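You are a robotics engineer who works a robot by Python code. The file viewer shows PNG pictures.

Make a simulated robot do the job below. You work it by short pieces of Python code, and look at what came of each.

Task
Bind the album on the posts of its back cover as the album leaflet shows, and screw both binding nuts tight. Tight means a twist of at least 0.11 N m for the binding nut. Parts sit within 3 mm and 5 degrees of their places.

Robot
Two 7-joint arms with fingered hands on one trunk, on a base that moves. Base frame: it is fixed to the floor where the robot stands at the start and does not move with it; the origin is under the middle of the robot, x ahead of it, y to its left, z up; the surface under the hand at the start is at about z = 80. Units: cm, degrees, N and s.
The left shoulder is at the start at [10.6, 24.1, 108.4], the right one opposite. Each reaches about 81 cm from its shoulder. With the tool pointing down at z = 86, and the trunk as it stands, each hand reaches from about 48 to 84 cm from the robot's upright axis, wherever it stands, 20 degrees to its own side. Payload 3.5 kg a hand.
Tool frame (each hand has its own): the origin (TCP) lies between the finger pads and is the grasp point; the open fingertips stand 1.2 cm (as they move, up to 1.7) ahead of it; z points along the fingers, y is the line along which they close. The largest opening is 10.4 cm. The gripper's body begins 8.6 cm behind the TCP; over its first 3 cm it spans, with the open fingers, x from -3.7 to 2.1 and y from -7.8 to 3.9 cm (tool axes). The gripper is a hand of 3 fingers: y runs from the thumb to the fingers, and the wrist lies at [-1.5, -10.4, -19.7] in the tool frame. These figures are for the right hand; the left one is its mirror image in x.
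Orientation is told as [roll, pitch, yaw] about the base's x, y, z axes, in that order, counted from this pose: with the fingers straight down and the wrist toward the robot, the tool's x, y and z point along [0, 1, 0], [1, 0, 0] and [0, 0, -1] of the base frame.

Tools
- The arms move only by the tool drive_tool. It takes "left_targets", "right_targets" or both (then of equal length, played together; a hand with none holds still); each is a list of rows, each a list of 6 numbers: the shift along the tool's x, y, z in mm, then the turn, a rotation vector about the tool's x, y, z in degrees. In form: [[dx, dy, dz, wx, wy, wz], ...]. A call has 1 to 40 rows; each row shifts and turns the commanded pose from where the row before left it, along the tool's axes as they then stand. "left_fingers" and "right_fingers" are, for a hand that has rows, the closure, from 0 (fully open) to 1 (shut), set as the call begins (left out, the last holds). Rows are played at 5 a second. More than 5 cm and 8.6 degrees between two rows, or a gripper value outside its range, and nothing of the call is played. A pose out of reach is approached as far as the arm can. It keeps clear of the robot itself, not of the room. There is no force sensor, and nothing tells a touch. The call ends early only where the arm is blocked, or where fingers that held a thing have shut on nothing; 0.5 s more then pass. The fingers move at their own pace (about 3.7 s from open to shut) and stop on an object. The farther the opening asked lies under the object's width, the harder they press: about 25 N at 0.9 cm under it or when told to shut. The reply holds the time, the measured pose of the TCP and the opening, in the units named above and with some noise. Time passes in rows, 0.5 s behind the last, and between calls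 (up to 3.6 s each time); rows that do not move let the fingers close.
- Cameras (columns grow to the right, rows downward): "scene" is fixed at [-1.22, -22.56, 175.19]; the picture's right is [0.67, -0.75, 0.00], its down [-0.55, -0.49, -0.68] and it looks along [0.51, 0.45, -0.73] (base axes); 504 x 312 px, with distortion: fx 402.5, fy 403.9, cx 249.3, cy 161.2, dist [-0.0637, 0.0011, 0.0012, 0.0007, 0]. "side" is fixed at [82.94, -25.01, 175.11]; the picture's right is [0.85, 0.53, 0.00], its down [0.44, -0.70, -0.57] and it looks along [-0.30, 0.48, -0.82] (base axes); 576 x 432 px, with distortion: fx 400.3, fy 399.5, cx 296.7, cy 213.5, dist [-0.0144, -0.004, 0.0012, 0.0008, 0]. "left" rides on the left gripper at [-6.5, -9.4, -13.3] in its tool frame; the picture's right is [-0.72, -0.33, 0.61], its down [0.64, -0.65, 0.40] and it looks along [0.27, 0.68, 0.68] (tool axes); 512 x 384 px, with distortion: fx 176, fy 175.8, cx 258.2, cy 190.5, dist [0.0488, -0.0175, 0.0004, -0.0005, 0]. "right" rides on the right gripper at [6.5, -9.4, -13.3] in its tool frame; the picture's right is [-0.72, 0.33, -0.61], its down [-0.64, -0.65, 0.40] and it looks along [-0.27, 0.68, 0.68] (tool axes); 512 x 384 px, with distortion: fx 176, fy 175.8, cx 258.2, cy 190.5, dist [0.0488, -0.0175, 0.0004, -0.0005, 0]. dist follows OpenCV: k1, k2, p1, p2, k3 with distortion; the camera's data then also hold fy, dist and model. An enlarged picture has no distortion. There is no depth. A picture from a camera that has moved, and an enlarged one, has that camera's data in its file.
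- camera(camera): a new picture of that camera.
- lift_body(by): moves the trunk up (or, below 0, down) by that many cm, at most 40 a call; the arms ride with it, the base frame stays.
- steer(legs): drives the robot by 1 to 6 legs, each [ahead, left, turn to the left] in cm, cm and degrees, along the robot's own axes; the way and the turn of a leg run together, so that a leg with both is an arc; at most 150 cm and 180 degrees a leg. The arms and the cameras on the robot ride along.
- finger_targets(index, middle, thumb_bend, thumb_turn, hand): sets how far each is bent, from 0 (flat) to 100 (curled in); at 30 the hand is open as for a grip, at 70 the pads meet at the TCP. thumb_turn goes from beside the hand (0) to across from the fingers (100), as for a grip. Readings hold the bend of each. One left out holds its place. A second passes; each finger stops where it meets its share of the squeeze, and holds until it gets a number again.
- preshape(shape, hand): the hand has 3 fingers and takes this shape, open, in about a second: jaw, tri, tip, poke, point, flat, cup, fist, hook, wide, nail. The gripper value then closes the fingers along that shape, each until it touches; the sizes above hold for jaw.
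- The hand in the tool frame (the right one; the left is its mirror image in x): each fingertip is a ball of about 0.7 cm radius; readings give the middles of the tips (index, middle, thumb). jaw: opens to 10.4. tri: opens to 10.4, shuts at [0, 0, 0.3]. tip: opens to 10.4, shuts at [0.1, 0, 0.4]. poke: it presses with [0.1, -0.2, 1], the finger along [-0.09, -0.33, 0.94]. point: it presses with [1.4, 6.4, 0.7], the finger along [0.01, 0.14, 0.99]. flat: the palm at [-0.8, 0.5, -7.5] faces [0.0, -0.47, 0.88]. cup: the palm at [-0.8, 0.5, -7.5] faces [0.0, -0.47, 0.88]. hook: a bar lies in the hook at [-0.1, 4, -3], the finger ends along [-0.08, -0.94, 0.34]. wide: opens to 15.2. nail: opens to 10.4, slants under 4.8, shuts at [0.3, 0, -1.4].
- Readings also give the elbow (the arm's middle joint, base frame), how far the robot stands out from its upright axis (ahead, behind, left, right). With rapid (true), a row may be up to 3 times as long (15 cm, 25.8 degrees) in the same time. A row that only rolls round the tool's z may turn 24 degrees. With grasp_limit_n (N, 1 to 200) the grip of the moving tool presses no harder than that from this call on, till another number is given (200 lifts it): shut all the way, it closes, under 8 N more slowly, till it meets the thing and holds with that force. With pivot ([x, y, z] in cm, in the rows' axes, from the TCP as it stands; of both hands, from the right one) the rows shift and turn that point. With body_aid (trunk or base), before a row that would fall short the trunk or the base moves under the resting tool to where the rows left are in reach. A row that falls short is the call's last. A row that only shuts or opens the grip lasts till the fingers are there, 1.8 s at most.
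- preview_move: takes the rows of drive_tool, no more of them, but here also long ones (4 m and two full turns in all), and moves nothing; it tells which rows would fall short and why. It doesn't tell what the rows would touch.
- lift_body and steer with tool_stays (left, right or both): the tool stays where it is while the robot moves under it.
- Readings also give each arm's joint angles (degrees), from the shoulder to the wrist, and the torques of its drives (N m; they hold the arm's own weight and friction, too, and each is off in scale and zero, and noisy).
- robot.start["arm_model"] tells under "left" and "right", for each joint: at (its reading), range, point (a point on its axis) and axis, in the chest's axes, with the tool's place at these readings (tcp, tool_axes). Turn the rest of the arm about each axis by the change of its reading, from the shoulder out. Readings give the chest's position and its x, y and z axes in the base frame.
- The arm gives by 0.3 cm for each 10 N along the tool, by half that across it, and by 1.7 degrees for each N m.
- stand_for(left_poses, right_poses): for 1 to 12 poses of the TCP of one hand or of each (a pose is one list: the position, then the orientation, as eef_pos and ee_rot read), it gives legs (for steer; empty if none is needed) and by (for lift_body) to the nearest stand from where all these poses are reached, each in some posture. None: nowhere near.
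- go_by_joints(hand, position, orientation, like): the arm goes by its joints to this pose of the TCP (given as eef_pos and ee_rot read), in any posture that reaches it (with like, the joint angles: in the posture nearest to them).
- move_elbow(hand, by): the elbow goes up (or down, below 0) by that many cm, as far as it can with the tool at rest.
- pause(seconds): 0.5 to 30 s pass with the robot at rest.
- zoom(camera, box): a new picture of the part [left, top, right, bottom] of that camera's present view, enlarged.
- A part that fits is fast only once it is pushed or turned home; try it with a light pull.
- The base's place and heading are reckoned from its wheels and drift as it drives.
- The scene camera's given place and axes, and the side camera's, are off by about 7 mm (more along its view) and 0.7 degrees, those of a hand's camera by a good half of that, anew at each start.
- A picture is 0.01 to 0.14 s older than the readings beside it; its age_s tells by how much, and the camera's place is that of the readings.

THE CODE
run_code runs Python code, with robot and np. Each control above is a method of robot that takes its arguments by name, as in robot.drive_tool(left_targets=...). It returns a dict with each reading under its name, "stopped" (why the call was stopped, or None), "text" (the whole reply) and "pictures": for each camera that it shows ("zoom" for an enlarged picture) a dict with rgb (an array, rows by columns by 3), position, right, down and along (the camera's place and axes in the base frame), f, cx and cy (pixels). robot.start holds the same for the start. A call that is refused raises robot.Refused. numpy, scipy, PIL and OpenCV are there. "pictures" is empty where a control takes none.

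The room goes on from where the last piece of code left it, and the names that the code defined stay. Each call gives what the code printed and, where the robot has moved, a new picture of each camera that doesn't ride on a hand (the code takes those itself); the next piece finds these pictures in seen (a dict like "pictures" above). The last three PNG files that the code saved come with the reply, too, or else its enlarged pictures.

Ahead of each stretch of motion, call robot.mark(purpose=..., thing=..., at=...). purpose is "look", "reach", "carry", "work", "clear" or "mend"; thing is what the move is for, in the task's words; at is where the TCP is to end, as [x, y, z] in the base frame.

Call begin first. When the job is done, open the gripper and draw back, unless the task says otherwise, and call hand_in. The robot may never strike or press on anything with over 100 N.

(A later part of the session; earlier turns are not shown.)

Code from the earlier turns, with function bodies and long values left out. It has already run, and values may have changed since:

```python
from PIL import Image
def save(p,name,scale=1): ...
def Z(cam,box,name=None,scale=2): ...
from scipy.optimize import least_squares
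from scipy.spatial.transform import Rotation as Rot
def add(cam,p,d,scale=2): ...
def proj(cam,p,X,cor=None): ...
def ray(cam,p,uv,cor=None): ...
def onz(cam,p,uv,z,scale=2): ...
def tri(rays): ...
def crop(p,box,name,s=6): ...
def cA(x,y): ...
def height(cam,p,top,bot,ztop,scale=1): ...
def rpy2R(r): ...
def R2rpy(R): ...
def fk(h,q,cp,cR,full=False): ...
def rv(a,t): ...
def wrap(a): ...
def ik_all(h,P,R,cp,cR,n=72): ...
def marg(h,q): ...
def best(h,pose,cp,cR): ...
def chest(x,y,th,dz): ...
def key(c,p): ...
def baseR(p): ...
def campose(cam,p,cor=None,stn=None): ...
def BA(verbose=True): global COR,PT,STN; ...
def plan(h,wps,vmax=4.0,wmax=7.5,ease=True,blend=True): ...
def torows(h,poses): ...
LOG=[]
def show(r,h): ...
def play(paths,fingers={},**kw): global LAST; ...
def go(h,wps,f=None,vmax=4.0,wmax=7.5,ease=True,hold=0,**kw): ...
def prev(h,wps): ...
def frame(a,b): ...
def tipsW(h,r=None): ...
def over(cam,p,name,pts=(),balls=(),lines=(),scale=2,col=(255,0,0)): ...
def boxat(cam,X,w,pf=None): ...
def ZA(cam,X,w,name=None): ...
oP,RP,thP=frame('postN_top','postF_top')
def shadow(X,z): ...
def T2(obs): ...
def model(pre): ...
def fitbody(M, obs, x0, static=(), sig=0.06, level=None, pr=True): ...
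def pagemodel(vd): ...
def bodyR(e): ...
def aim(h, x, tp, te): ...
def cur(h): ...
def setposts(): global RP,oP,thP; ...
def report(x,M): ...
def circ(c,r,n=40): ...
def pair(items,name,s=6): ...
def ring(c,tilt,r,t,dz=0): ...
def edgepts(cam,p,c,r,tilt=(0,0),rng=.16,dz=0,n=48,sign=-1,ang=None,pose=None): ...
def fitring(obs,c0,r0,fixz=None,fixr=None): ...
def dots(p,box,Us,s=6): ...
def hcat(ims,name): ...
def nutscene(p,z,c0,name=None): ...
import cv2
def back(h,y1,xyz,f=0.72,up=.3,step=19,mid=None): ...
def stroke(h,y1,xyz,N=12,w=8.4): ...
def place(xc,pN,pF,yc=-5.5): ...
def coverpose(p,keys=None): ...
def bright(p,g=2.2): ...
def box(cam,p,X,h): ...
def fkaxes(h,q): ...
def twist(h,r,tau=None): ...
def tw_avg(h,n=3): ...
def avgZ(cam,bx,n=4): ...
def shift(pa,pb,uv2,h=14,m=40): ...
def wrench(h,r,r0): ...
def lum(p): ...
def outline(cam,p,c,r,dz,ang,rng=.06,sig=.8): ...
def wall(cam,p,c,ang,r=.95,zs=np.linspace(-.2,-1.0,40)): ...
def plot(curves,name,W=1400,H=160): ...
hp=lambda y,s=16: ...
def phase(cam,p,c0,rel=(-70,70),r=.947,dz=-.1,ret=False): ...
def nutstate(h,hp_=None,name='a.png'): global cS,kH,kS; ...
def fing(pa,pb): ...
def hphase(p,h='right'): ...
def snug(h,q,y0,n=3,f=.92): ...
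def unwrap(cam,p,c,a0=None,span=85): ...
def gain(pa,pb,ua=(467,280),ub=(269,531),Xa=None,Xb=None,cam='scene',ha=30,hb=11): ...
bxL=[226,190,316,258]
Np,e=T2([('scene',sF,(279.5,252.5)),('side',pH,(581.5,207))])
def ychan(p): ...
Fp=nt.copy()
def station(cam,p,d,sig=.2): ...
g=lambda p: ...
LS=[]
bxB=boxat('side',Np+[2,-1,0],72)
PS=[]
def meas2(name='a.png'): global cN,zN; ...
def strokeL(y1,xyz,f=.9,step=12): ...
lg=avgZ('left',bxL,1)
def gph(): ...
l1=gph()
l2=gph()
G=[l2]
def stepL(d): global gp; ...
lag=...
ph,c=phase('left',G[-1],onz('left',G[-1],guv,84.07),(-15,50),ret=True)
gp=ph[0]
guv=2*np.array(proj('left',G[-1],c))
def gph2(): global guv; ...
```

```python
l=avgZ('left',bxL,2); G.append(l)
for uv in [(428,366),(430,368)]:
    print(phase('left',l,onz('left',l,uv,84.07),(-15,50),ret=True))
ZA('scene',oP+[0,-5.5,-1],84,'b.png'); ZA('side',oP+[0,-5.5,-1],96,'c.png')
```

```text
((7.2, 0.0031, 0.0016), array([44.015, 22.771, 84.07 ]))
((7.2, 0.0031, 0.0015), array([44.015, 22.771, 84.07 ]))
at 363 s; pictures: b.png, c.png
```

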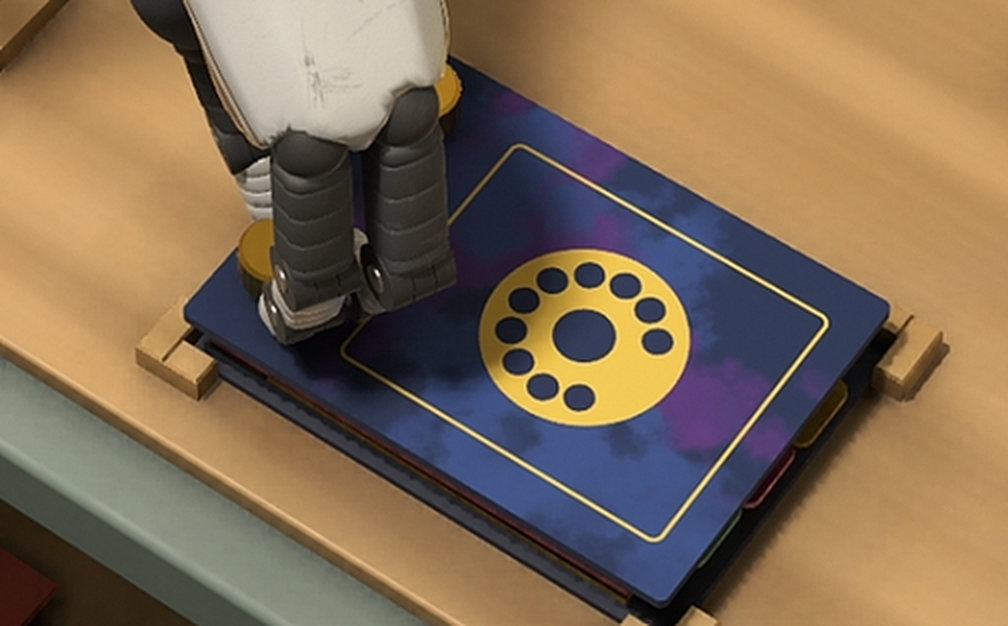

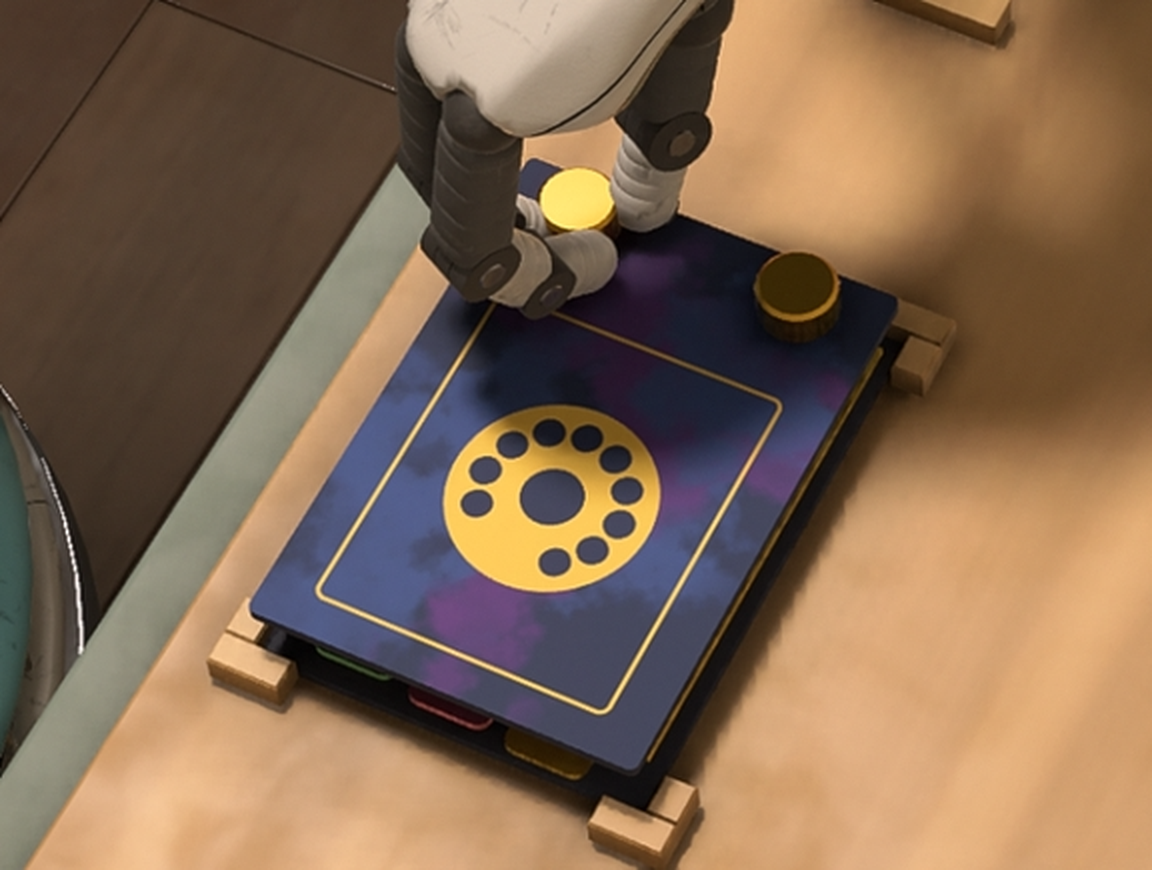

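```python
seenq=[]
for i,(h,p,r) in enumerate(LOG):
    if h=='left': print(i,r['clock'],p.round(1),r['left_finger_gap'],r['left_joint torques'])
print(len(LOG))
```

```text
24 44.2 [60.  44.7 84.3  0.  -0.7  6.6] 9.8 [13.77, 0.97, 4.0, 3.03, -0.24, 0.55, 0.04]
25 45.4 [60.1 44.7 81.7  0.  -0.7  6.7] 9.76 [11.97, 1.3, 3.07, 2.14, -0.11, 0.13, 0.01]
26 47.3 [60.1 44.7 81.7 -0.  -0.7  6.7] 8.22 [12.15, 0.4, 2.53, 1.69, 0.11, 0.05, -0.07]
27 48.6 [60.1 44.7 84.3 -0.  -0.7  6.7] 8.23 [14.66, 0.05, 3.99, 2.55, -0.13, 0.46, -0.05]
28 51.3 [47.4 18.1 84.4 -4.2  0.9  7.4] 8.45 [12.08, -2.84, 4.29, 2.17, -0.4, 0.36, -0.05]
29 52.0 [47.5 18.1 83.9 -7.3  1.   7.7] 8.45 [12.18, -2.25, 4.47, 2.28, -0.46, 0.38, 0.02]
30 53.2 [47.5 18.1 83.  -8.2  0.8  7.7] 8.46 [11.96, -2.1, 3.97, 2.92, -0.45, 0.3, 0.02]
31 54.1 [47.5 18.  82.2 -9.7  0.8  7.3] 8.45 [10.83, -1.89, 3.01, 2.38, -0.12, 0.22, 0.0]
32 59.3 [47.5 18.  82.2 -9.7  0.8  7.3] 9.7 [11.95, -1.96, 3.75, 2.55, -0.35, 0.15, 0.0]
33 60.3 [47.7 20.5 86.8 -2.   0.   9. ] 9.7 [13.0, -1.85, 4.59, 1.94, -0.33, 0.13, -0.06]
34 64.4 [50.  44.3 82.3  0.  -1.  19.2] 2.54 [11.57, 1.44, 4.53, 1.62, -0.47, 0.3, 0.03]
35 65.7 [50.2 44.2 79.9  0.  -1.  19.2] 2.55 [9.86, 0.75, 3.22, 1.42, -0.09, 0.58, 0.01]
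36 67.5 [50.2 44.2 79.9  0.  -1.  19.2] 1.11 [9.64, 1.03, 3.18, 1.4, -0.04, 0.37, -0.01]
37 68.6 [50.2 44.2 82.1  0.  -1.  19.2] 1.09 [11.29, 1.52, 4.73, 1.99, -0.43, 0.16, 0.04]
38 72.3 [ 47.   23.2  83.8  -3.7  -1.1 -85.2] 1.09 [13.64, -0.35, 4.81, 1.81, 0.57, 0.32, -0.06]
39 73.2 [ 46.8  23.7  83.5  -8.1  -1.2 -84.3] 1.09 [13.81, -1.47, 4.2, 1.78, 0.47, 0.43, -0.03]
40 73.9 [ 46.8  23.5  83.2  -7.8  -1.2 -84.9] 1.09 [14.73, -1.23, 4.17, 2.29, 0.48, 0.25, 0.0]
41 75.1 [ 46.7  23.6  81.8  -7.4  -1.2 -84.9] 1.09 [13.63, -1.21, 4.29, 2.08, 0.51, 0.27, -0.05]
42 75.6 [ 46.8  23.6  81.6  -7.4  -1.2 -84.9] 1.09 [13.7, -1.44, 4.37, 1.84, 0.59, 0.28, -0.04]
43 76.8 [ 46.8  23.6  81.6  -7.4  -1.2 -84.9] 2.55 [14.19, -0.92, 4.32, 2.07, 0.55, 0.32, -0.01]
44 78.1 [ 48.5  24.   87.   -2.   -1.  -72. ] 9.11 [13.7, -0.75, 4.78, 1.67, 0.43, 0.55, -0.06]
45 81.9 [61.8 28.4 84.   0.  -0.7  6.7] 9.86 [15.03, -1.11, 3.81, 1.96, -0.39, 0.47, 0.04]
46 82.9 [62.  28.4 81.7  0.  -0.7  6.6] 9.82 [13.81, -1.74, 3.17, 1.06, -0.23, 0.3, 0.04]
47 84.7 [62.  28.4 81.7  0.  -0.7  6.6] 8.67 [13.16, -0.98, 2.88, 1.24, -0.09, 0.19, -0.01]
48 86.1 [62.  28.4 84.3 -0.  -0.7  6.6] 8.59 [15.37, -0.97, 4.1, 1.59, -0.26, 0.41, 0.0]
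49 88.3 [47.6 18.1 84.5  0.5 -0.4  7.4] 8.7 [12.46, -2.37, 4.58, 1.54, -0.42, 0.07, -0.01]
50 89.0 [47.6 18.2 84.1 -0.7 -0.4  7.4] 8.7 [12.31, -1.59, 4.41, 1.99, -0.54, 0.14, 0.04]
51 90.1 [47.6 18.1 83.1 -1.3 -0.3  7.5] 8.63 [12.78, -1.63, 4.75, 1.47, -0.42, 0.2, -0.04]
52 90.8 [47.6 18.1 82.5 -4.3 -0.3  7.5] 8.64 [11.99, -2.1, 4.4, 1.8, -0.38, 0.27, 0.04]
53 92.9 [47.6 18.1 82.5 -4.3 -0.3  7.5] 9.84 [12.61, -2.05, 4.59, 1.72, -0.45, 0.16, -0.01]
54 93.8 [47.2 20.5 87.  -1.   0.   5. ] 9.84 [12.69, -1.9, 4.55, 0.95, -0.41, 0.13, -0.01]
55 97.7 [ 41.6  51.   84.3   0.    0.  -15. ] 3.36 [7.95, 2.99, 4.77, 0.69, -0.15, 0.53, 0.03]
122 278.7 [ 41.6  50.8  82.    0.    0.  -15. ] 3.36 [7.76, 3.58, 4.57, 1.3, -0.07, 0.53, 0.01]
123 280.7 [ 41.6  50.8  82.    0.    0.  -15. ] 1.13 [8.35, 3.13, 4.84, 1.07, -0.01, 0.53, -0.02]
124 283.8 [44.2 22.7 85.4  0.   0.  65. ] 1.06 [12.48, -1.07, 4.2, -0.64, -0.22, -0.55, 0.02]
125 285.0 [44.2 22.8 84.4  0.   0.  65. ] 1.06 [12.64, -0.47, 4.14, -0.11, -0.33, -0.3, 0.0]
126 285.6 [44.2 22.8 84.   0.   0.  65. ] 1.06 [10.6, -2.05, 3.49, 0.19, -0.14, 0.46, 0.03]
127 291.9 [  44.2   22.7   84.2    0.     0.  -143. ] 1.09 [14.98, -2.24, 3.88, 0.37, 0.78, 0.74, -0.19]
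128 296.0 [44.2 22.7 84.2  0.   0.  65. ] 3.04 [12.64, -0.93, 3.91, -0.57, -0.27, -0.48, 0.01]
129 301.2 [  44.2   22.7   84.1    0.     0.  -143. ] 1.34 [15.05, -2.4, 4.87, -0.11, 0.75, 0.65, -0.17]
130 305.4 [44.2 22.7 84.2  0.   0.  65. ] 2.8 [13.39, -0.73, 3.92, 0.04, -0.31, -0.42, -0.05]
131 310.3 [  44.2   22.7   84.1    0.     0.  -143. ] 1.14 [14.61, -3.06, 3.86, 0.59, 0.83, 0.67, -0.11]
132 314.5 [44.2 22.7 84.2  0.   0.  65. ] 3.03 [12.75, -1.03, 4.19, -0.62, -0.32, -0.57, -0.02]
133 319.8 [  44.2   22.7   84.1    0.     0.  -143. ] 1.35 [14.93, -3.01, 4.93, 1.26, 1.37, 0.38, -0.03]
134 323.7 [44.2 22.7 84.2  0.   0.  65. ] 2.95 [12.38, -1.0, 4.16, -0.47, -0.18, -0.46, 0.01]
135 329.1 [  44.2   22.7   84.1    0.     0.  -143. ] 1.19 [14.77, -1.62, 3.32, 0.37, 0.46, 0.02, -0.01]
136 333.1 [44.2 22.7 84.2  0.   0.  65. ] 3.06 [12.74, -1.12, 4.15, -0.47, -0.21, -0.56, 0.02]
137 338.5 [  44.2   22.7   84.1    0.     0.  -143. ] 1.17 [14.99, -2.75, 3.97, 0.74, 1.0, -0.01, 0.01]
138 343.0 [44.2 22.7 84.1  0.   0.  65. ] 3.07 [12.24, -1.12, 3.61, -0.25, -0.31, -0.39, -0.04]
139 348.3 [  44.2   22.7   84.1    0.     0.  -143. ] 1.18 [14.54, -2.7, 3.89, 0.88, 0.9, 0.04, -0.04]
140 352.3 [44.2 22.7 84.1  0.   0.  65. ] 3.11 [12.95, -1.16, 4.21, -0.64, -0.25, -0.5, -0.06]
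141 354.8 [ 44.2  22.7  84.1   0.    0.  -37.5] 1.34 [13.48, -2.05, 6.18, -1.39, -0.48, 1.21, 0.05]
142 357.6 [44.2 22.7 84.1  0.   0.  65. ] 2.89 [12.61, -1.05, 4.29, -0.35, -0.2, -0.54, 0.01]
143 360.1 [ 44.2  22.7  84.1   0.    0.  -32. ] 1.05 [12.6, -3.02, 5.78, -0.25, -0.31, 1.51, 0.04]
144 360.7 [ 44.2  22.7  84.1   0.    0.  -39.5] 1.06 [12.62, -1.88, 5.58, -0.14, -0.05, 1.38, -0.01]
145 361.5 [ 44.2  22.7  84.1   0.    0.  -61.5] 1.03 [12.47, -1.61, 6.2, -0.81, 0.24, 1.45, -0.04]
146 362.3 [ 44.2  22.7  84.1   0.    0.  -83.5] 1.01 [12.8, -2.63, 6.01, 0.74, 0.77, 0.96, -0.07]
147 363.1 [  44.2   22.7   84.1    0.     0.  -105.5] 0.91 [12.24, -2.6, 3.29, 1.91, 1.24, -0.74, 0.08]
148
at 363 s; pictures: none, as the robot has not moved
```

```python
def greg(h,r):
    m=robot.start['arm_model'][h]; q=r[h+'_joint angles']; Rr=np.eye(3); A=[];RR=[]
    for a_,q0,qi in zip(m['axis'],m['at'],q):
        aw=Rr@np.array(a_); A.append(aw); Rr=Rot.from_rotvec(aw*np.radians(qi-q0)).as_matrix()@Rr; RR.append(Rr)
    g=np.array(r['chest axes'])@np.array([0,0,1.]); Y=np.zeros((7,28))
    for i in range(7):
        for k in range(i,7): Y[i,3*k:3*k+3]=np.cross(g,A[i])@RR[k]
        Y[i,21+i]=1
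    return Y
SG=np.array([.35,.35,.25,.35,.07,.09,.035])
def gfit(h,idx):
    Ys=[greg(h,LOG[i][2]) for i in idx]; T_=np.array([LOG[i][2][h+'_joint torques'] for i in idx])
    def res(x): return np.r_[(((np.array([Y@x[:28] for Y in Ys]))*(1+x[28:])-T_)/SG).ravel(),x[:21]/10,x[21:28]/(SG*2),x[28:]/.04]
    s=least_squares(res,np.zeros(35),loss='soft_l1'); print(h,'rms',(np.median(np.abs(s.fun[:7*len(idx)].reshape(-1,7)),0)*1.48*SG).round(3),'zero',s.x[21:28].round(2),'scale',s.x[28:].round(2)); return s.x
def ext(h,r):
    x=GX[h]; d=np.array(r[h+'_joint torques'])/(1+x[28:])-greg(h,r)@x[:28]
    A,P,tcp,Rt=fkaxes(h,r[h+'_joint angles'])
    J=np.c_[np.cross(A,(tcp+1.5*Rt[:,2]-P)/100)@Rt,A@Rt]; pr=np.array([50,50,50,.06,.06,1])
    M_=np.vstack([J/SG[:,None],np.diag(1/pr)]); w=np.linalg.lstsq(M_,np.r_[d/SG,np.zeros(6)],rcond=None)[0]
    return d,w,twist(h,r,d)[0]
GX={}
GX['left']=gfit('left',list(range(0,25,2))+[27,28,29,32,33,34,37,38,39,40,43,44,45,48,49,50,51,53,54,55]+list(range(56,122,6))+[122,124,128,130,132,134,136,138,140,142])
for i in range(124,148):
    r=LOG[i][2]; d,w,t=ext('left',r); print(i,round(LOG[i][1][5]),r['left_finger_gap'],d.round(2),'F',w[:3].round(1),'M',w[3:].round(2),'tw',round(t,2))
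ri=[i for i,(h,p,r) in enumerate(LOG) if (h=='right' and (r['right_finger_gap']>2.2) and p[2]>82.5) or (h=='left' and i%4==0)]
GX['right']=gfit('right',ri)
for i,(h,p,r) in enumerate(LOG):
    if h=='right' and r['clock']>134:
        d,w,t=ext('right',r); print(i,r['clock'],p[[2,5]].round(2),r['right_finger_gap'],'F',w[:3].round(1),'M',w[3:].round(2),'tw',round(t,2))
```

```text
left rms [0.264 0.295 0.13  0.114 0.037 0.051 0.018] zero [-0.03 -0.95 -0.27 -0.04 -0.03  0.09 -0.06] scale [-0.1   0.02  0.01 -0.    0.01  0.01  0.  ]
124 65 1.06 [-0.2  -0.27  0.13 -0.26  0.03 -0.06  0.03] F [ 0.1 -0.2 -0.2] M [-0.01  0.   -0.05] tw -0.04
125 65 1.06 [-0.07  0.4   0.08  0.21 -0.08  0.19  0.01] F [-0.7 -0.   0.6] M [ 0.02 -0.    0.02] tw 0.01
126 65 1.06 [-2.34 -1.13 -0.56  0.49  0.11  0.95  0.04] F [-2.  -1.7  5.6] M [-0.03 -0.02 -0.01] tw -0.03
127 -143 1.09 [ 0.38 -1.08  0.36  0.27  0.24  0.94 -0.18] F [3.9 0.6 0.8] M [-0.  0.  0.] tw 0.04
128 65 3.04 [-0.01 -0.19 -0.11 -0.07 -0.02  0.02  0.02] F [-0.1 -0.   0.2] M [-0.01 -0.   -0.02] tw -0.02
129 -143 1.34 [ 0.47 -1.24  1.31 -0.21  0.21  0.84 -0.16] F [ 3.9  0.2 -0.5] M [ 0.01 -0.01  0.  ] tw 0.03
130 65 2.8 [ 0.75  0.19 -0.15  0.31 -0.06  0.07 -0.04] F [-0.2  0.1 -0.4] M [ 0.01 -0.    0.07] tw 0.06
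131 -143 1.14 [-0.01 -1.91  0.3   0.55  0.29  0.86 -0.1 ] F [3.7 1.6 1.4] M [ 0.03 -0.02 -0.04] tw -0.04
132 65 3.03 [ 0.09 -0.24  0.15 -0.18 -0.07 -0.07 -0.01] F [-0.  -0.  -0.6] M [-0.01  0.    0.02] tw 0.02
133 -143 1.35 [ 0.34 -1.85  1.38  1.2   0.83  0.58 -0.02] F [ 2.9  2.9 -1.4] M [ 0.02 -0.01 -0.06] tw -0.05
134 65 2.95 [-0.32 -0.16  0.11 -0.1   0.07  0.04  0.02] F [ 0.1 -0.3  0.2] M [-0.    0.   -0.04] tw -0.04
135 -143 1.19 [ 0.12 -0.47 -0.17  0.26 -0.08  0.22 -0.  ] F [0.8 0.  0.7] M [ 0.03 -0.02 -0.03] tw -0.04
136 65 3.06 [ 0.02 -0.15  0.09 -0.25  0.04 -0.07  0.03] F [ 0.2 -0.1 -0.3] M [-0.    0.01 -0.05] tw -0.05
137 -143 1.17 [ 0.38 -1.58  0.45  0.61  0.46  0.19  0.02] F [ 1.2  1.9 -0.8] M [ 0.03 -0.03 -0.02] tw -0.04
138 65 3.07 [-0.53 -0.2  -0.44  0.04 -0.06  0.1  -0.03] F [-0.4  0.3  1.5] M [-0.02 -0.01  0.06] tw 0.05
139 -143 1.18 [-0.09 -1.55  0.34  0.84  0.36  0.24 -0.03] F [1.4 1.9 0.2] M [ 0.03 -0.02  0.02] tw 0.01
140 65 3.11 [ 0.31 -0.31  0.15 -0.27  0.   -0.   -0.05] F [ 0.1 -0.3 -0.7] M [0.   0.01 0.05] tw 0.06
141 -38 1.34 [ 2.17 -1.01  1.28 -0.74 -0.28  0.82  0.06] F [-1.2  3.  -2.2] M [ 0.01 -0.02  0.07] tw 0.08
142 65 2.89 [-0.03 -0.32  0.26  0.15  0.05 -0.04  0.02] F [ 0.3 -0.5 -0.7] M [-0.01 -0.   -0.04] tw -0.04
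143 -32 1.05 [ 1.22 -2.    0.92  0.37 -0.05  1.2   0.05] F [-3.6  2.6 -0.5] M [ 0.01 -0.01  0.19] tw 0.18
144 -40 1.06 [ 1.2  -0.84  0.67  0.53  0.13  0.97 -0.  ] F [-2.4  0.9 -1.7] M [-0.01 -0.04  0.2 ] tw 0.19
145 -62 1.03 [ 0.68 -0.52  1.21  0.13  0.14  0.83 -0.03] F [-0.9  2.5 -1.5] M [-0.02 -0.02  0.14] tw 0.17
146 -84 1.01 [-0.04 -1.64  0.8   0.71  0.4   0.47 -0.06] F [-0.7  3.2 -0.4] M [-0.   -0.    0.17] tw 0.17
147 -106 0.91 [-1.6  -1.6  -1.51  1.56  0.7  -0.96  0.09] F [-4.8  1.8  1.7] M [ 0.02 -0.01  0.17] tw 0.13
right rms [0.304 0.529 0.122 0.188 0.053 0.069 0.05 ] zero [-0.03 -0.5   0.    0.16 -0.13  0.1  -0.15] scale [ 0.03 -0.03 -0.    0.01 -0.   -0.    0.  ]
77 134.6 [ 84.73 100.  ] 0.77 F [0.  0.2 0.1] M [-0.03  0.   -0.  ] tw -0.01
78 135.4 [ 84.38 100.  ] 0.82 F [0.2 0.7 0.1] M [-0.04  0.01 -0.03] tw -0.04
79 140.2 [ 84.18 -65.  ] 1.0 F [-0.4 -0.2  0.1] M [-0.02  0.01  0.08] tw 0.07
80 144.0 [ 84.16 105.  ] 2.82 F [0.1 0.2 0.2] M [ 0.01  0.01 -0.06] tw -0.06
81 144.9 [ 84.2 105. ] 0.81 F [ 0.5 -1.1  0.6] M [ 0.01 -0.    0.03] tw 0.04
82 149.7 [ 84.1 -65. ] 0.9 F [ 1.3  0.4 -0.9] M [-0.02  0.01  0.03] tw 0.04
83 153.4 [ 84.17 105.  ] 2.75 F [-0.1  0.4  0.7] M [ 0.01 -0.    0.05] tw 0.05
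84 158.6 [ 84.17 -75.  ] 0.78 F [2.5 1.1 1.4] M [-0.03  0.03  0.03] tw 0.07
85 159.7 [ 84.14 -75.  ] 0.78 F [-0.4 -0.  -1.3] M [ 0.03 -0.02  0.02] tw 0.01
86 163.9 [ 84.25 115.  ] 2.72 F [-0.2 -0.3 -0. ] M [-0.02 -0.    0.04] tw 0.03
87 170.2 [ 84.1 -70. ] 1.07 F [-3.4  3.4  0.4] M [ 0.02 -0.01  0.04] tw 0.0
88 174.2 [ 84.2 115. ] 2.97 F [-0.2  0.2  0.1] M [ 0.02 -0.    0.06] tw 0.07
89 180.6 [ 84.1 -64. ] 1.3 F [-0.3  0.3 -0.9] M [-0.03  0.01  0.02] tw 0.02
90 184.5 [ 84.12 115.  ] 3.01 F [-0.1 -0.1 -0.2] M [-0.   -0.    0.04] tw 0.04
91 190.7 [ 84.05 -64.  ] 1.11 F [-1.   0.7 -0.7] M [-0.   -0.    0.06] tw 0.05
92 194.7 [ 84.1 115. ] 2.91 F [-0.1 -0.  -0. ] M [ 0.01 -0.    0.07] tw 0.07
93 200.9 [ 84. -64.] 1.09 F [-0.8  0.7 -0.4] M [-0.02  0.01  0.07] tw 0.06
94 204.9 [ 84.1 115. ] 2.88 F [ 0.2 -0.3 -0.3] M [-0.   -0.   -0.05] tw -0.05
95 208.4 [84.04 45.  ] 1.15 F [-0.4 -0.8 -0.4] M [ 0.01 -0.02  0.09] tw 0.09
96 210.4 [ 84.1 -10. ] 1.15 F [-0.3 -0.4 -0.8] M [-0.01 -0.01  0.11] tw 0.11
97 212.3 [ 84.06 -64.  ] 1.16 F [-0.3  0.1 -0.9] M [-0.01  0.01 -0.05] tw -0.05
98 216.3 [ 84.1 115. ] 2.91 F [-0.2  0.4  0.2] M [ 0.02 -0.    0.06] tw 0.07
99 219.8 [84.08 35.  ] 1.06 F [-0.3  0.5  0.2] M [-0.01 -0.04  0.05] tw 0.05
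100 222.9 [ 84.03 -64.  ] 1.03 F [-1.   0.2 -0.6] M [-0.02  0.01  0.22] tw 0.2
101 228.3 [ 84.1 115. ] 2.84 F [ 0.2 -0.2 -0.1] M [0.02 0.   0.04] tw 0.05
102 231.9 [84.02 70.  ] 0.86 F [-3.5  1.8 -0.3] M [-0.02  0.    0.23] tw 0.19
103 234.5 [84. 30.] 0.42 F [-5.8 -6.5  1. ] M [-0.   -0.02  0.09] tw 0.05
104 236.0 [86.1 38. ] 3.25 F [0.3 0.5 1. ] M [ 0.01 -0.01  0.02] tw 0.02
105 238.5 [ 84.03 115.  ] 3.25 F [0.1 0.5 0. ] M [-0.    0.01 -0.01] tw -0.01
106 241.7 [84. 25.] 1.12 F [-7.2 -1.7  1.1] M [-0.01  0.01  0.14] tw 0.09
107 242.9 [84.2 25. ] 3.02 F [ 0.  -0.2  0.1] M [ 0.01  0.01 -0.07] tw -0.07
108 243.8 [83.97 25.  ] 2.26 F [-0.2  1.4 -0.2] M [-0.01  0.    0.04] tw 0.05
109 245.4 [83.97 25.  ] 1.06 F [-0.9 -0.2 -1.3] M [-0.    0.02 -0.02] tw -0.03
110 246.1 [83.97 13.  ] 1.12 F [-2.3 -0.6 -1.3] M [ 0.01 -0.01 -0.01] tw -0.04
111 246.9 [83.97 13.  ] 1.12 F [-2.1 -0.9 -1.3] M [0.01 0.   0.  ] tw -0.01
112 248.2 [ 83.97 -10.5 ] 1.28 F [-5.8 -0.6  1.4] M [-0.04 -0.01  0.22] tw 0.18
113 249.9 [ 84.12 -10.5 ] 2.94 F [-0.1  0.5  0.5] M [ 0.01  0.01 -0.07] tw -0.07
114 250.9 [83.96 10.  ] 3.02 F [-0.1 -0.1  0.1] M [ 0.    0.02 -0.06] tw -0.06
115 253.1 [ 83.96 -61.7 ] 1.36 F [-0.2  1.8  0.3] M [ 0.02 -0.01  0.06] tw 0.05
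116 254.4 [ 83.96 -61.7 ] 3.01 F [-0.2 -0.2  0.1] M [-0.02  0.01 -0.01] tw -0.01
117 257.4 [ 84.03 115.  ] 2.99 F [-0.1  0.3  1. ] M [-0.02 -0.    0.07] tw 0.06
118 258.9 [83.96 36.  ] 2.68 F [0.2 0.3 0.7] M [-0.01 -0.04  0.05] tw 0.05
119 261.4 [ 83.96 -61.5 ] 1.23 F [0.9 2.3 0.5] M [0.01 0.   0.14] tw 0.15
120 262.8 [ 83.96 -61.5 ] 2.83 F [-0.2 -0.4 -0.4] M [-0.02  0.01 -0.01] tw -0.01
121 277.6 [91. 10.] 2.8 F [-0.1 -0.5 -0.5] M [-0.    0.03 -0.07] tw -0.07
at 363 s; pictures: none, as the robot has not moved
```

```python
p=avgZ('side',bxB,4)
for nm,c0,rel in (('N',[44.08,22.62,84.05],(-30,45)),('F',[49.58,23.33,84.05],(-45,55))):
    ph,c=phase('side',p,c0,rel,ret=True); ph,c=phase('side',p,c,rel,ret=True); print(nm,ph,c)
for k in (-3,-2,-1):
    cs=[]
    for c0 in ([44.15,22.62,84.05],[49.65,23.33,84.05]):
        ph,c=phase('side',PS[k],c0,(-45,55),ret=True); ph,c=phase('side',PS[k],c,(-45,55),ret=True); cs.append(c); print(k,ph,c)
    print('diff',cs[1]-cs[0])
print(Fp-Np)
Image.fromarray(p['rgb']).resize((1152,864)).save('a.png')
```

```text
N (9.9, 0.0051, 0.0081) [44.048 22.808 84.05 ]
F (9.4, 0.0032, 0.0011) [49.549 23.299 84.05 ]
-3 (4.9, 0.0024, 0.0009) [44.064 22.647 84.05 ]
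-3 (9.7, 0.0023, 0.0007) [49.663 23.281 84.05 ]
diff [5.599 0.634 0.   ]
-2 (5.0, 0.0024, 0.0012) [44.082 22.623 84.05 ]
-2 (10.2, 0.002, 0.0011) [49.655 23.278 84.05 ]
diff [5.573 0.655 0.   ]
-1 (14.2, 0.0022, 0.0011) [44.183 22.616 84.05 ]
-1 (7.6, 0.0005, 0.0013) [49.638 23.409 84.05 ]
diff [5.455 0.793 0.   ]
[5.531 0.652 0.391]
at 363 s; pictures: a.png
```

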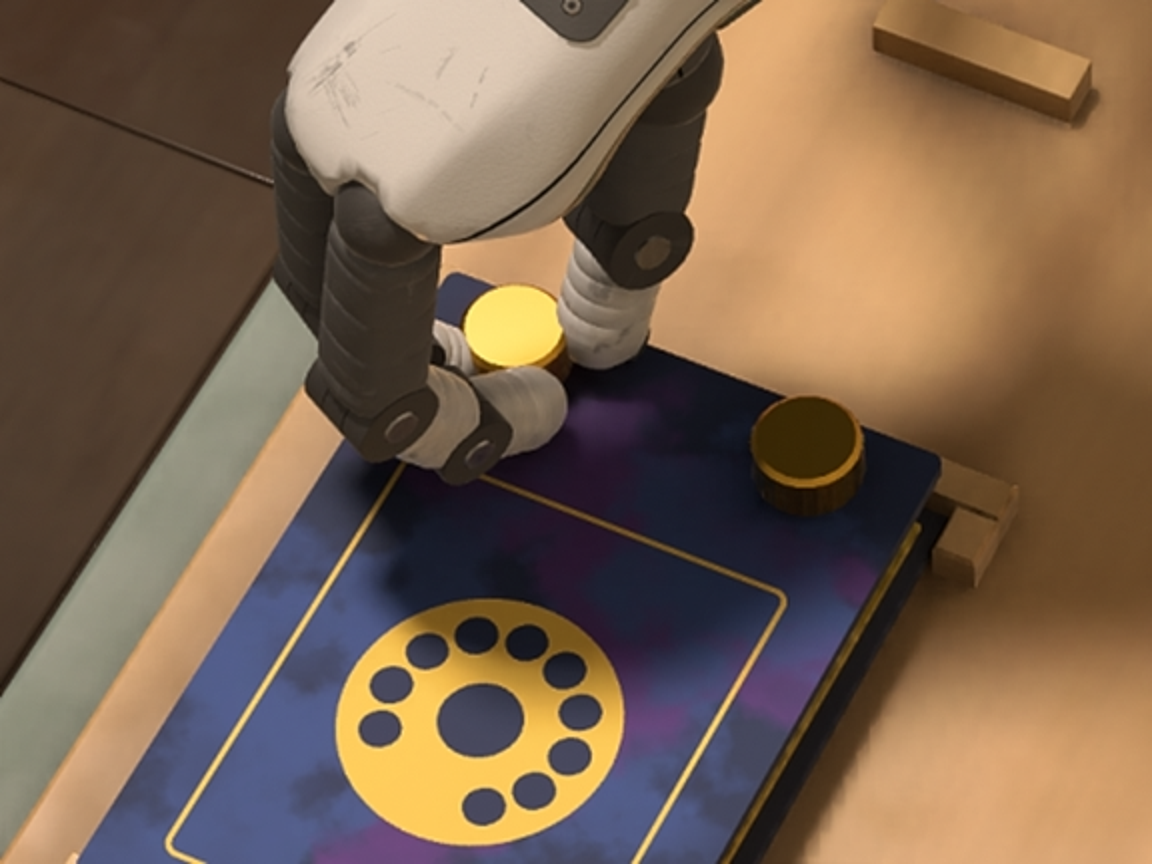

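```python
robot.mark(purpose='reach',thing='binding nut',at=[49.68,23.33,84.08])
c=cur('left'); W=[[44.15,22.66,85.3,0,0,-88],[45.2,22.8,85.9,0,0,-68],[48.7,23.2,85.9,0,0,-25],[49.66,23.33,85.3,0,0,-5],[49.68,23.33,84.08,0,0,15]]
prev('left',W)
P=plan('left',W,4.0,8.3,True); print(P.round(2))
```

```text
every row is in reach
left fingertips at the last pose, as now bent (base frame): [[51.1, 22.8, 83.6], [50.2, 24.4, 83.7], [48.3, 23.4, 83.8]]
[[  44.17   22.66   84.35    0.      0.   -101.4 ]
 [  44.17   22.66   84.92    0.      0.    -93.2 ]
 [  44.35   22.69   85.35    0.      0.    -85.01]
 [  44.74   22.74   85.64    0.      0.    -76.81]
 [  45.22   22.8    85.83    0.      0.    -68.61]
 [  45.82   22.87   85.9     0.      0.    -60.41]
 [  46.48   22.95   85.9     0.      0.    -52.22]
 [  47.15   23.02   85.9     0.      0.    -44.02]
 [  47.82   23.1    85.9     0.      0.    -35.82]
 [  48.45   23.17   85.87    0.      0.    -27.63]
 [  48.96   23.24   85.73    0.      0.    -19.43]
 [  49.35   23.29   85.48    0.      0.    -11.23]
 [  49.6    23.32   85.14    0.      0.     -3.03]
 [  49.67   23.33   84.68    0.      0.      5.16]
 [  49.68   23.33   84.26    0.      0.     12.13]
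 [  49.68   23.33   84.08    0.      0.     15.  ]]
at 363 s; pictures: scene, side
```

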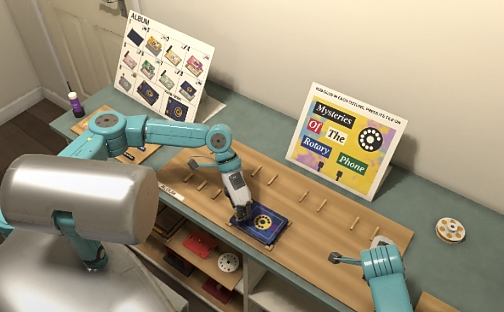

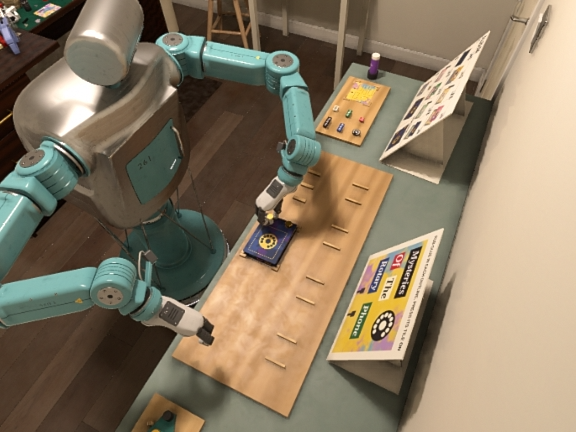

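```python
r=play({'left':np.vstack([cur('left'),P])},{'left':.72})
d,w,t=ext('left',r); print('F',w[:3].round(1),'M',w[3:].round(2),'tw',round(t,2))
p=avgZ('side',bxB,3); l=avgZ('left',bxL,2); lF0=l; pF0=p
for nm,c0,rel in (('N',[44.08,22.62,84.05],(-45,55)),('F',[49.58,23.3,84.05],(-45,55))):
    ph,c=phase('side',p,c0,rel,ret=True); ph,c=phase('side',p,c,rel,ret=True); print(nm,ph,c)
hcat([Image.fromarray(l['rgb']).resize((768,576)),Image.fromarray(p['rgb']).resize((768,576))],'a.png')
```

```text
left pos [49.69, 23.22, 84.05] rot [0.1, 0.3, 15.3] err [ 0.01 -0.11 -0.03] gap 2.94 
 tips [[-0.82, 2.13, 0.35], [0.91, 2.24, 0.38], [-0.04, -2.18, 0.29]] bend [59.0, 59.0, 59.0, 100.0] 
 q [110.6, 11.5, -106.5, 97.2, 57.5, -79.5, 102.1] tau [12.76, -0.33, 4.18, -0.53, -0.51, 0.07, 0.02] chest [2.05, 17.06, 108.9] stopped None t 367.8
F [-0.5  0.8  1.2] M [ 0.   -0.02  0.01] tw -0.0
N (7.6, 0.0023, 0.0013) [44.099 22.584 84.05 ]
F (9.6, 0.0016, 0.0008) [49.663 23.233 84.05 ]
at 368 s; pictures: scene, side, a.png
```

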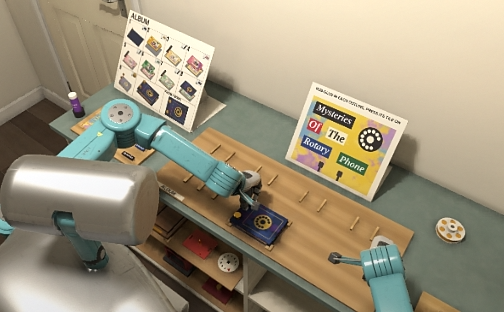

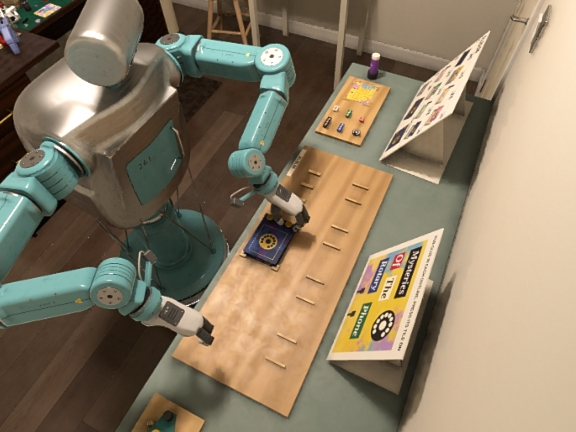

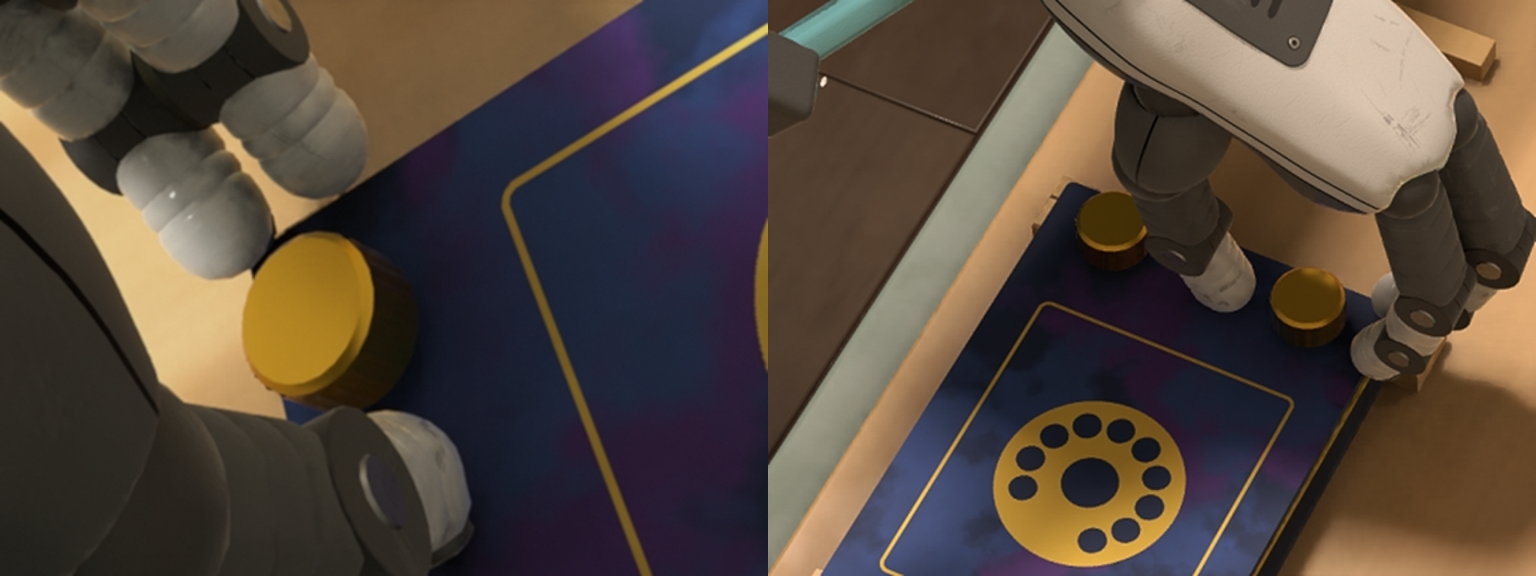

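```python
robot.mark(purpose='work',thing='binding nut',at=[49.68,23.31,84.06])
print('before',phase('left',lF0,onz('left',lF0,(402,410),84.05),(-30,50),ret=True))
def nutuv(l):
    im=l['rgb'].astype(float); m=((im[...,0]>1.1*im[...,1])&(im[...,1]>2.6*im[...,2])&(im[...,0]>85)).astype(np.uint8); m[:100]=0;m[300:]=0;m[:,:120]=0;m[:,320:]=0
    n,lab,st,ce=cv2.connectedComponentsWithStats(m); k=1+np.argmax(st[1:,4]); x,y,w_,h_=st[k,:4]; return np.array([x+w_-46.,y+47.])*2
def gph3():
    l=avgZ('left',bxL,2); G.append(l); uv=nutuv(l)
    out=[phase('left',l,onz('left',l,uv+(dx,dy),84.05),(-15,50),ret=True) for dx in (-8,0,8) for dy in (-8,8)]
    ph,c=min(out,key=lambda o:o[0][2]); print('grip phase',ph,c,(2*np.array(proj('left',l,c))).round()); return ph[0]
def rep(r):
    d,w,t=ext('left',r); print('F',w[:3].round(1),'M',w[3:].round(2),'tw',round(t,2)); return t
q=[49.68,23.31,84.06,0,0]
r=play({'left':[cur('left')]+[q+[y] for y in (9,-14.5,-30,-35)]},{'left':.945},grasp_limit_n=25); rep(r)
try: gp=gph3()
except Exception as e: print(e)
Image.fromarray(G[-1]['rgb']).resize((768,576)).save('a.png'); ZA('side',oP+[0,-5.5,-1],96,'c.png')
```

```text
before ((8.5, 0.0031, 0.0007), array([49.674, 23.434, 84.05 ]))
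left pos [49.44, 23.33, 83.88] rot [-0.3, -0.1, -34.7] err [-0.24  0.02 -0.18] gap 1.24 
 tips [[-0.76, 1.12, 0.32], [1.06, 1.12, 0.28], [-0.7, -1.12, 0.22]] bend [68.0, 68.0, 66.0, 99.0] 
 q [112.1, 24.1, -109.4, 99.0, 67.8, -43.7, 47.1] tau [14.03, -1.39, 6.11, -0.97, -0.39, 0.84, -0.06] chest [2.12, 17.07, 108.8] stopped None t 369.8
F [-0.   1.2 -2.1] M [0.   0.01 0.1 ] tw 0.1
grip phase (14.3, 0.0137, 0.005) [49.604 23.488 84.05 ] [379. 413.]
at 370 s; pictures: scene, side, a.png, c.png
```

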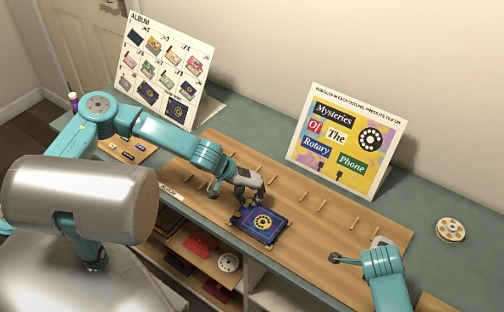

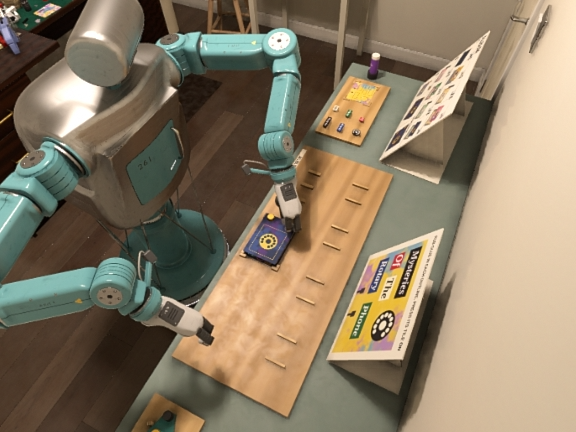

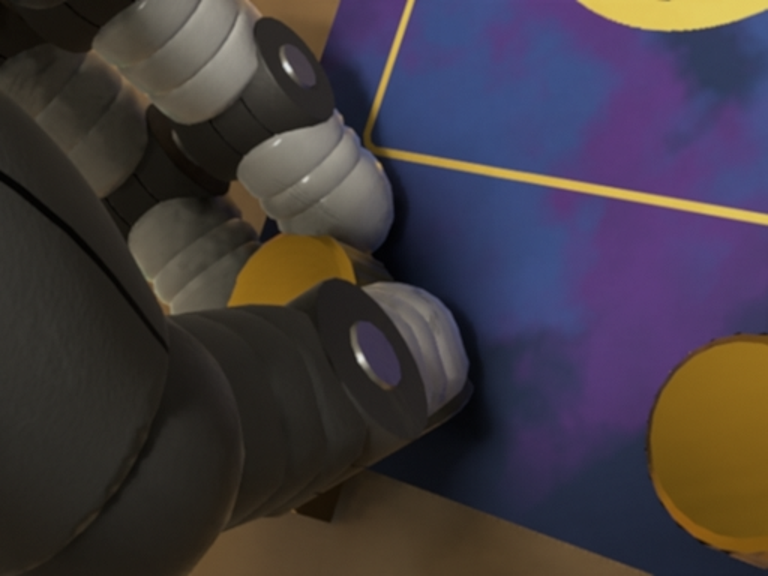

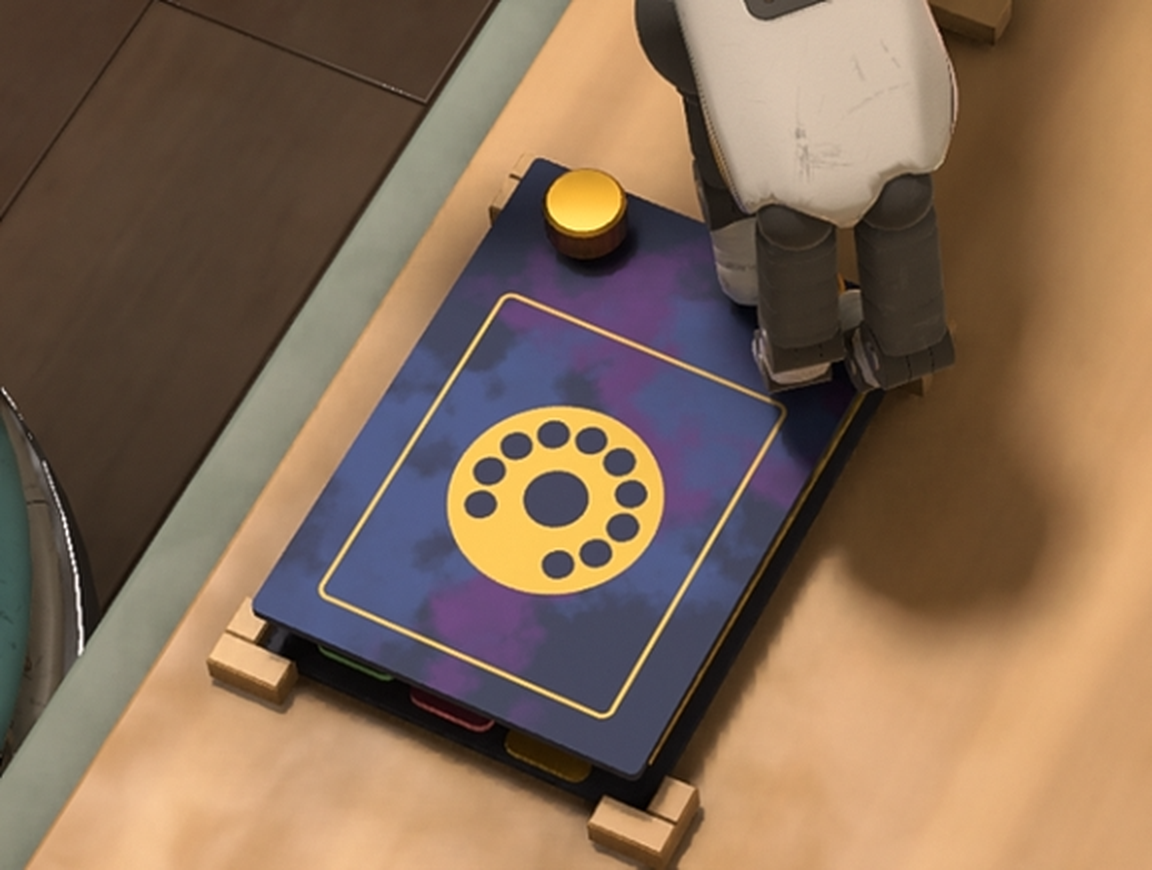

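```python
camT=np.array([-6.5,-9.4,-13.3]); 
def toolxy(l,c,yaw,z=0.):
    o=campose('left',l)[0]; d=rpy2R([0,0,yaw]).T@(np.array(c)-o); return (camT+d*(z-camT[2])/d[2])[:2]
def cen(l,uv,rel=(-15,50)):
    return phase('left',l,onz('left',l,uv,84.05),rel,ret=True)[1]
for nm,l,uv,y in (('N pre1',LS[-2],(406,419),65.2),('N tw1',lg,(386,386),-37.7),('N pre2',LS[-1],(402,404),65.3),('N -32',l1,(402,379),-31.8),('N -39',l2,(403,384),-39.4),('N -61',G[1],(404,400),-61.1),('N -83',G[2],(404,402),-83.3),('N -105',G[3],(430,368),-105.1),('F pre',lF0,(402,410),15.3)):
    c=cen(l,uv); print(nm,(2*np.array(proj('left',l,c))).round(),toolxy(l,c,y).round(2))
print('F now',toolxy(G[-1],[49.604,23.488,84.05],-34.7))
hcat([Image.fromarray(l['rgb']).crop([60,60,360,360]).resize((500,500)) for l in (l1,G[-1],lF0)],'a.png')
```

```text
N pre1 [406. 413.] [ 0.16 -0.08]
N tw1 [384. 397.] [0.26 0.32]
N pre2 [403. 398.] [0.2  0.13]
N -32 [399. 394.] [0.18 0.23]
N -39 [402. 396.] [0.22 0.22]
N -61 [404. 400.] [0.18 0.23]
N -83 [404. 402.] [0.3  0.31]
N -105 [426. 380.] [0.02 0.32]
F pre [401. 413.] [ 0.24 -0.05]
F now [0.368 0.204]
at 370 s; pictures: a.png
```

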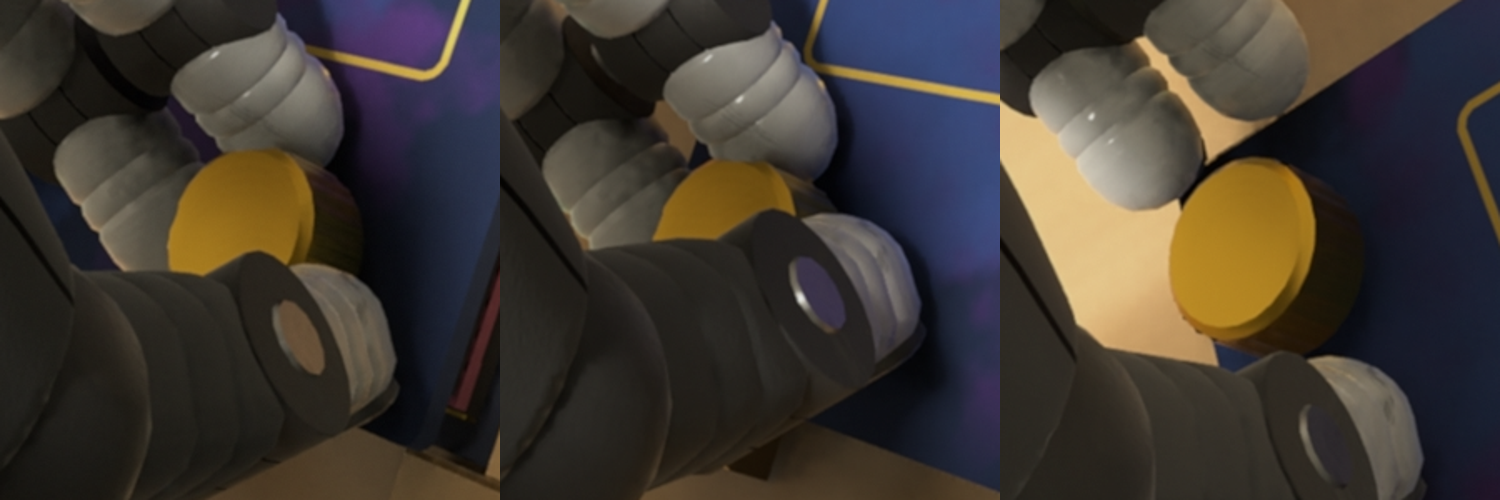

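```python
robot.mark(purpose='clear',thing='binding nut',at=[49.68,23.31,84.06])
r=play({'left':[cur('left')]},{'left':.72}); rep(r)
l=avgZ('left',bxL,3); lF1=l; uv=nutuv(l)
out=[phase('left',l,onz('left',l,uv+(dx,dy),84.05),(-30,50),ret=True) for dx in (-8,0,8) for dy in (-8,8)]
for o in out: print(o)
ph,c=min(out,key=lambda o:o[0][2]); print(toolxy(l,c,r['left_ee_rot'][2]))
hcat([Image.fromarray(x['rgb']).crop([100,100,330,330]).resize((690,690),Image.BICUBIC) for x in (lF0,l)],'a.png')
```

```text
left pos [49.58, 23.13, 84.11] rot [-0.3, -0.1, -34.8] err [-0.1  -0.18  0.05] gap 2.77 
 tips [[-0.89, 2.2, 0.37], [0.92, 2.07, 0.31], [-0.09, -2.17, 0.32]] bend [59.0, 59.0, 60.0, 100.0] 
 q [112.2, 24.0, -109.3, 98.9, 68.2, -43.7, 46.7] tau [13.24, -0.64, 4.25, -0.95, -0.1, 0.2, -0.08] chest [2.11, 17.07, 108.81] stopped None t 371.3
F [ 0.9 -1.4 -0.2] M [ 0.   -0.    0.03] tw 0.04
((12.6, 0.004, 0.0046), array([49.822, 23.039, 84.05 ]))
((7.5, 0.0033, 0.0006), array([49.679, 23.199, 84.05 ]))
((7.5, 0.0033, 0.0006), array([49.679, 23.199, 84.05 ]))
((7.5, 0.0033, 0.0006), array([49.679, 23.199, 84.05 ]))
((7.5, 0.0033, 0.0006), array([49.679, 23.199, 84.05 ]))
((7.5, 0.0033, 0.0006), array([49.679, 23.199, 84.05 ]))
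[0.259 0.086]
at 371 s; pictures: scene, side, a.png
```

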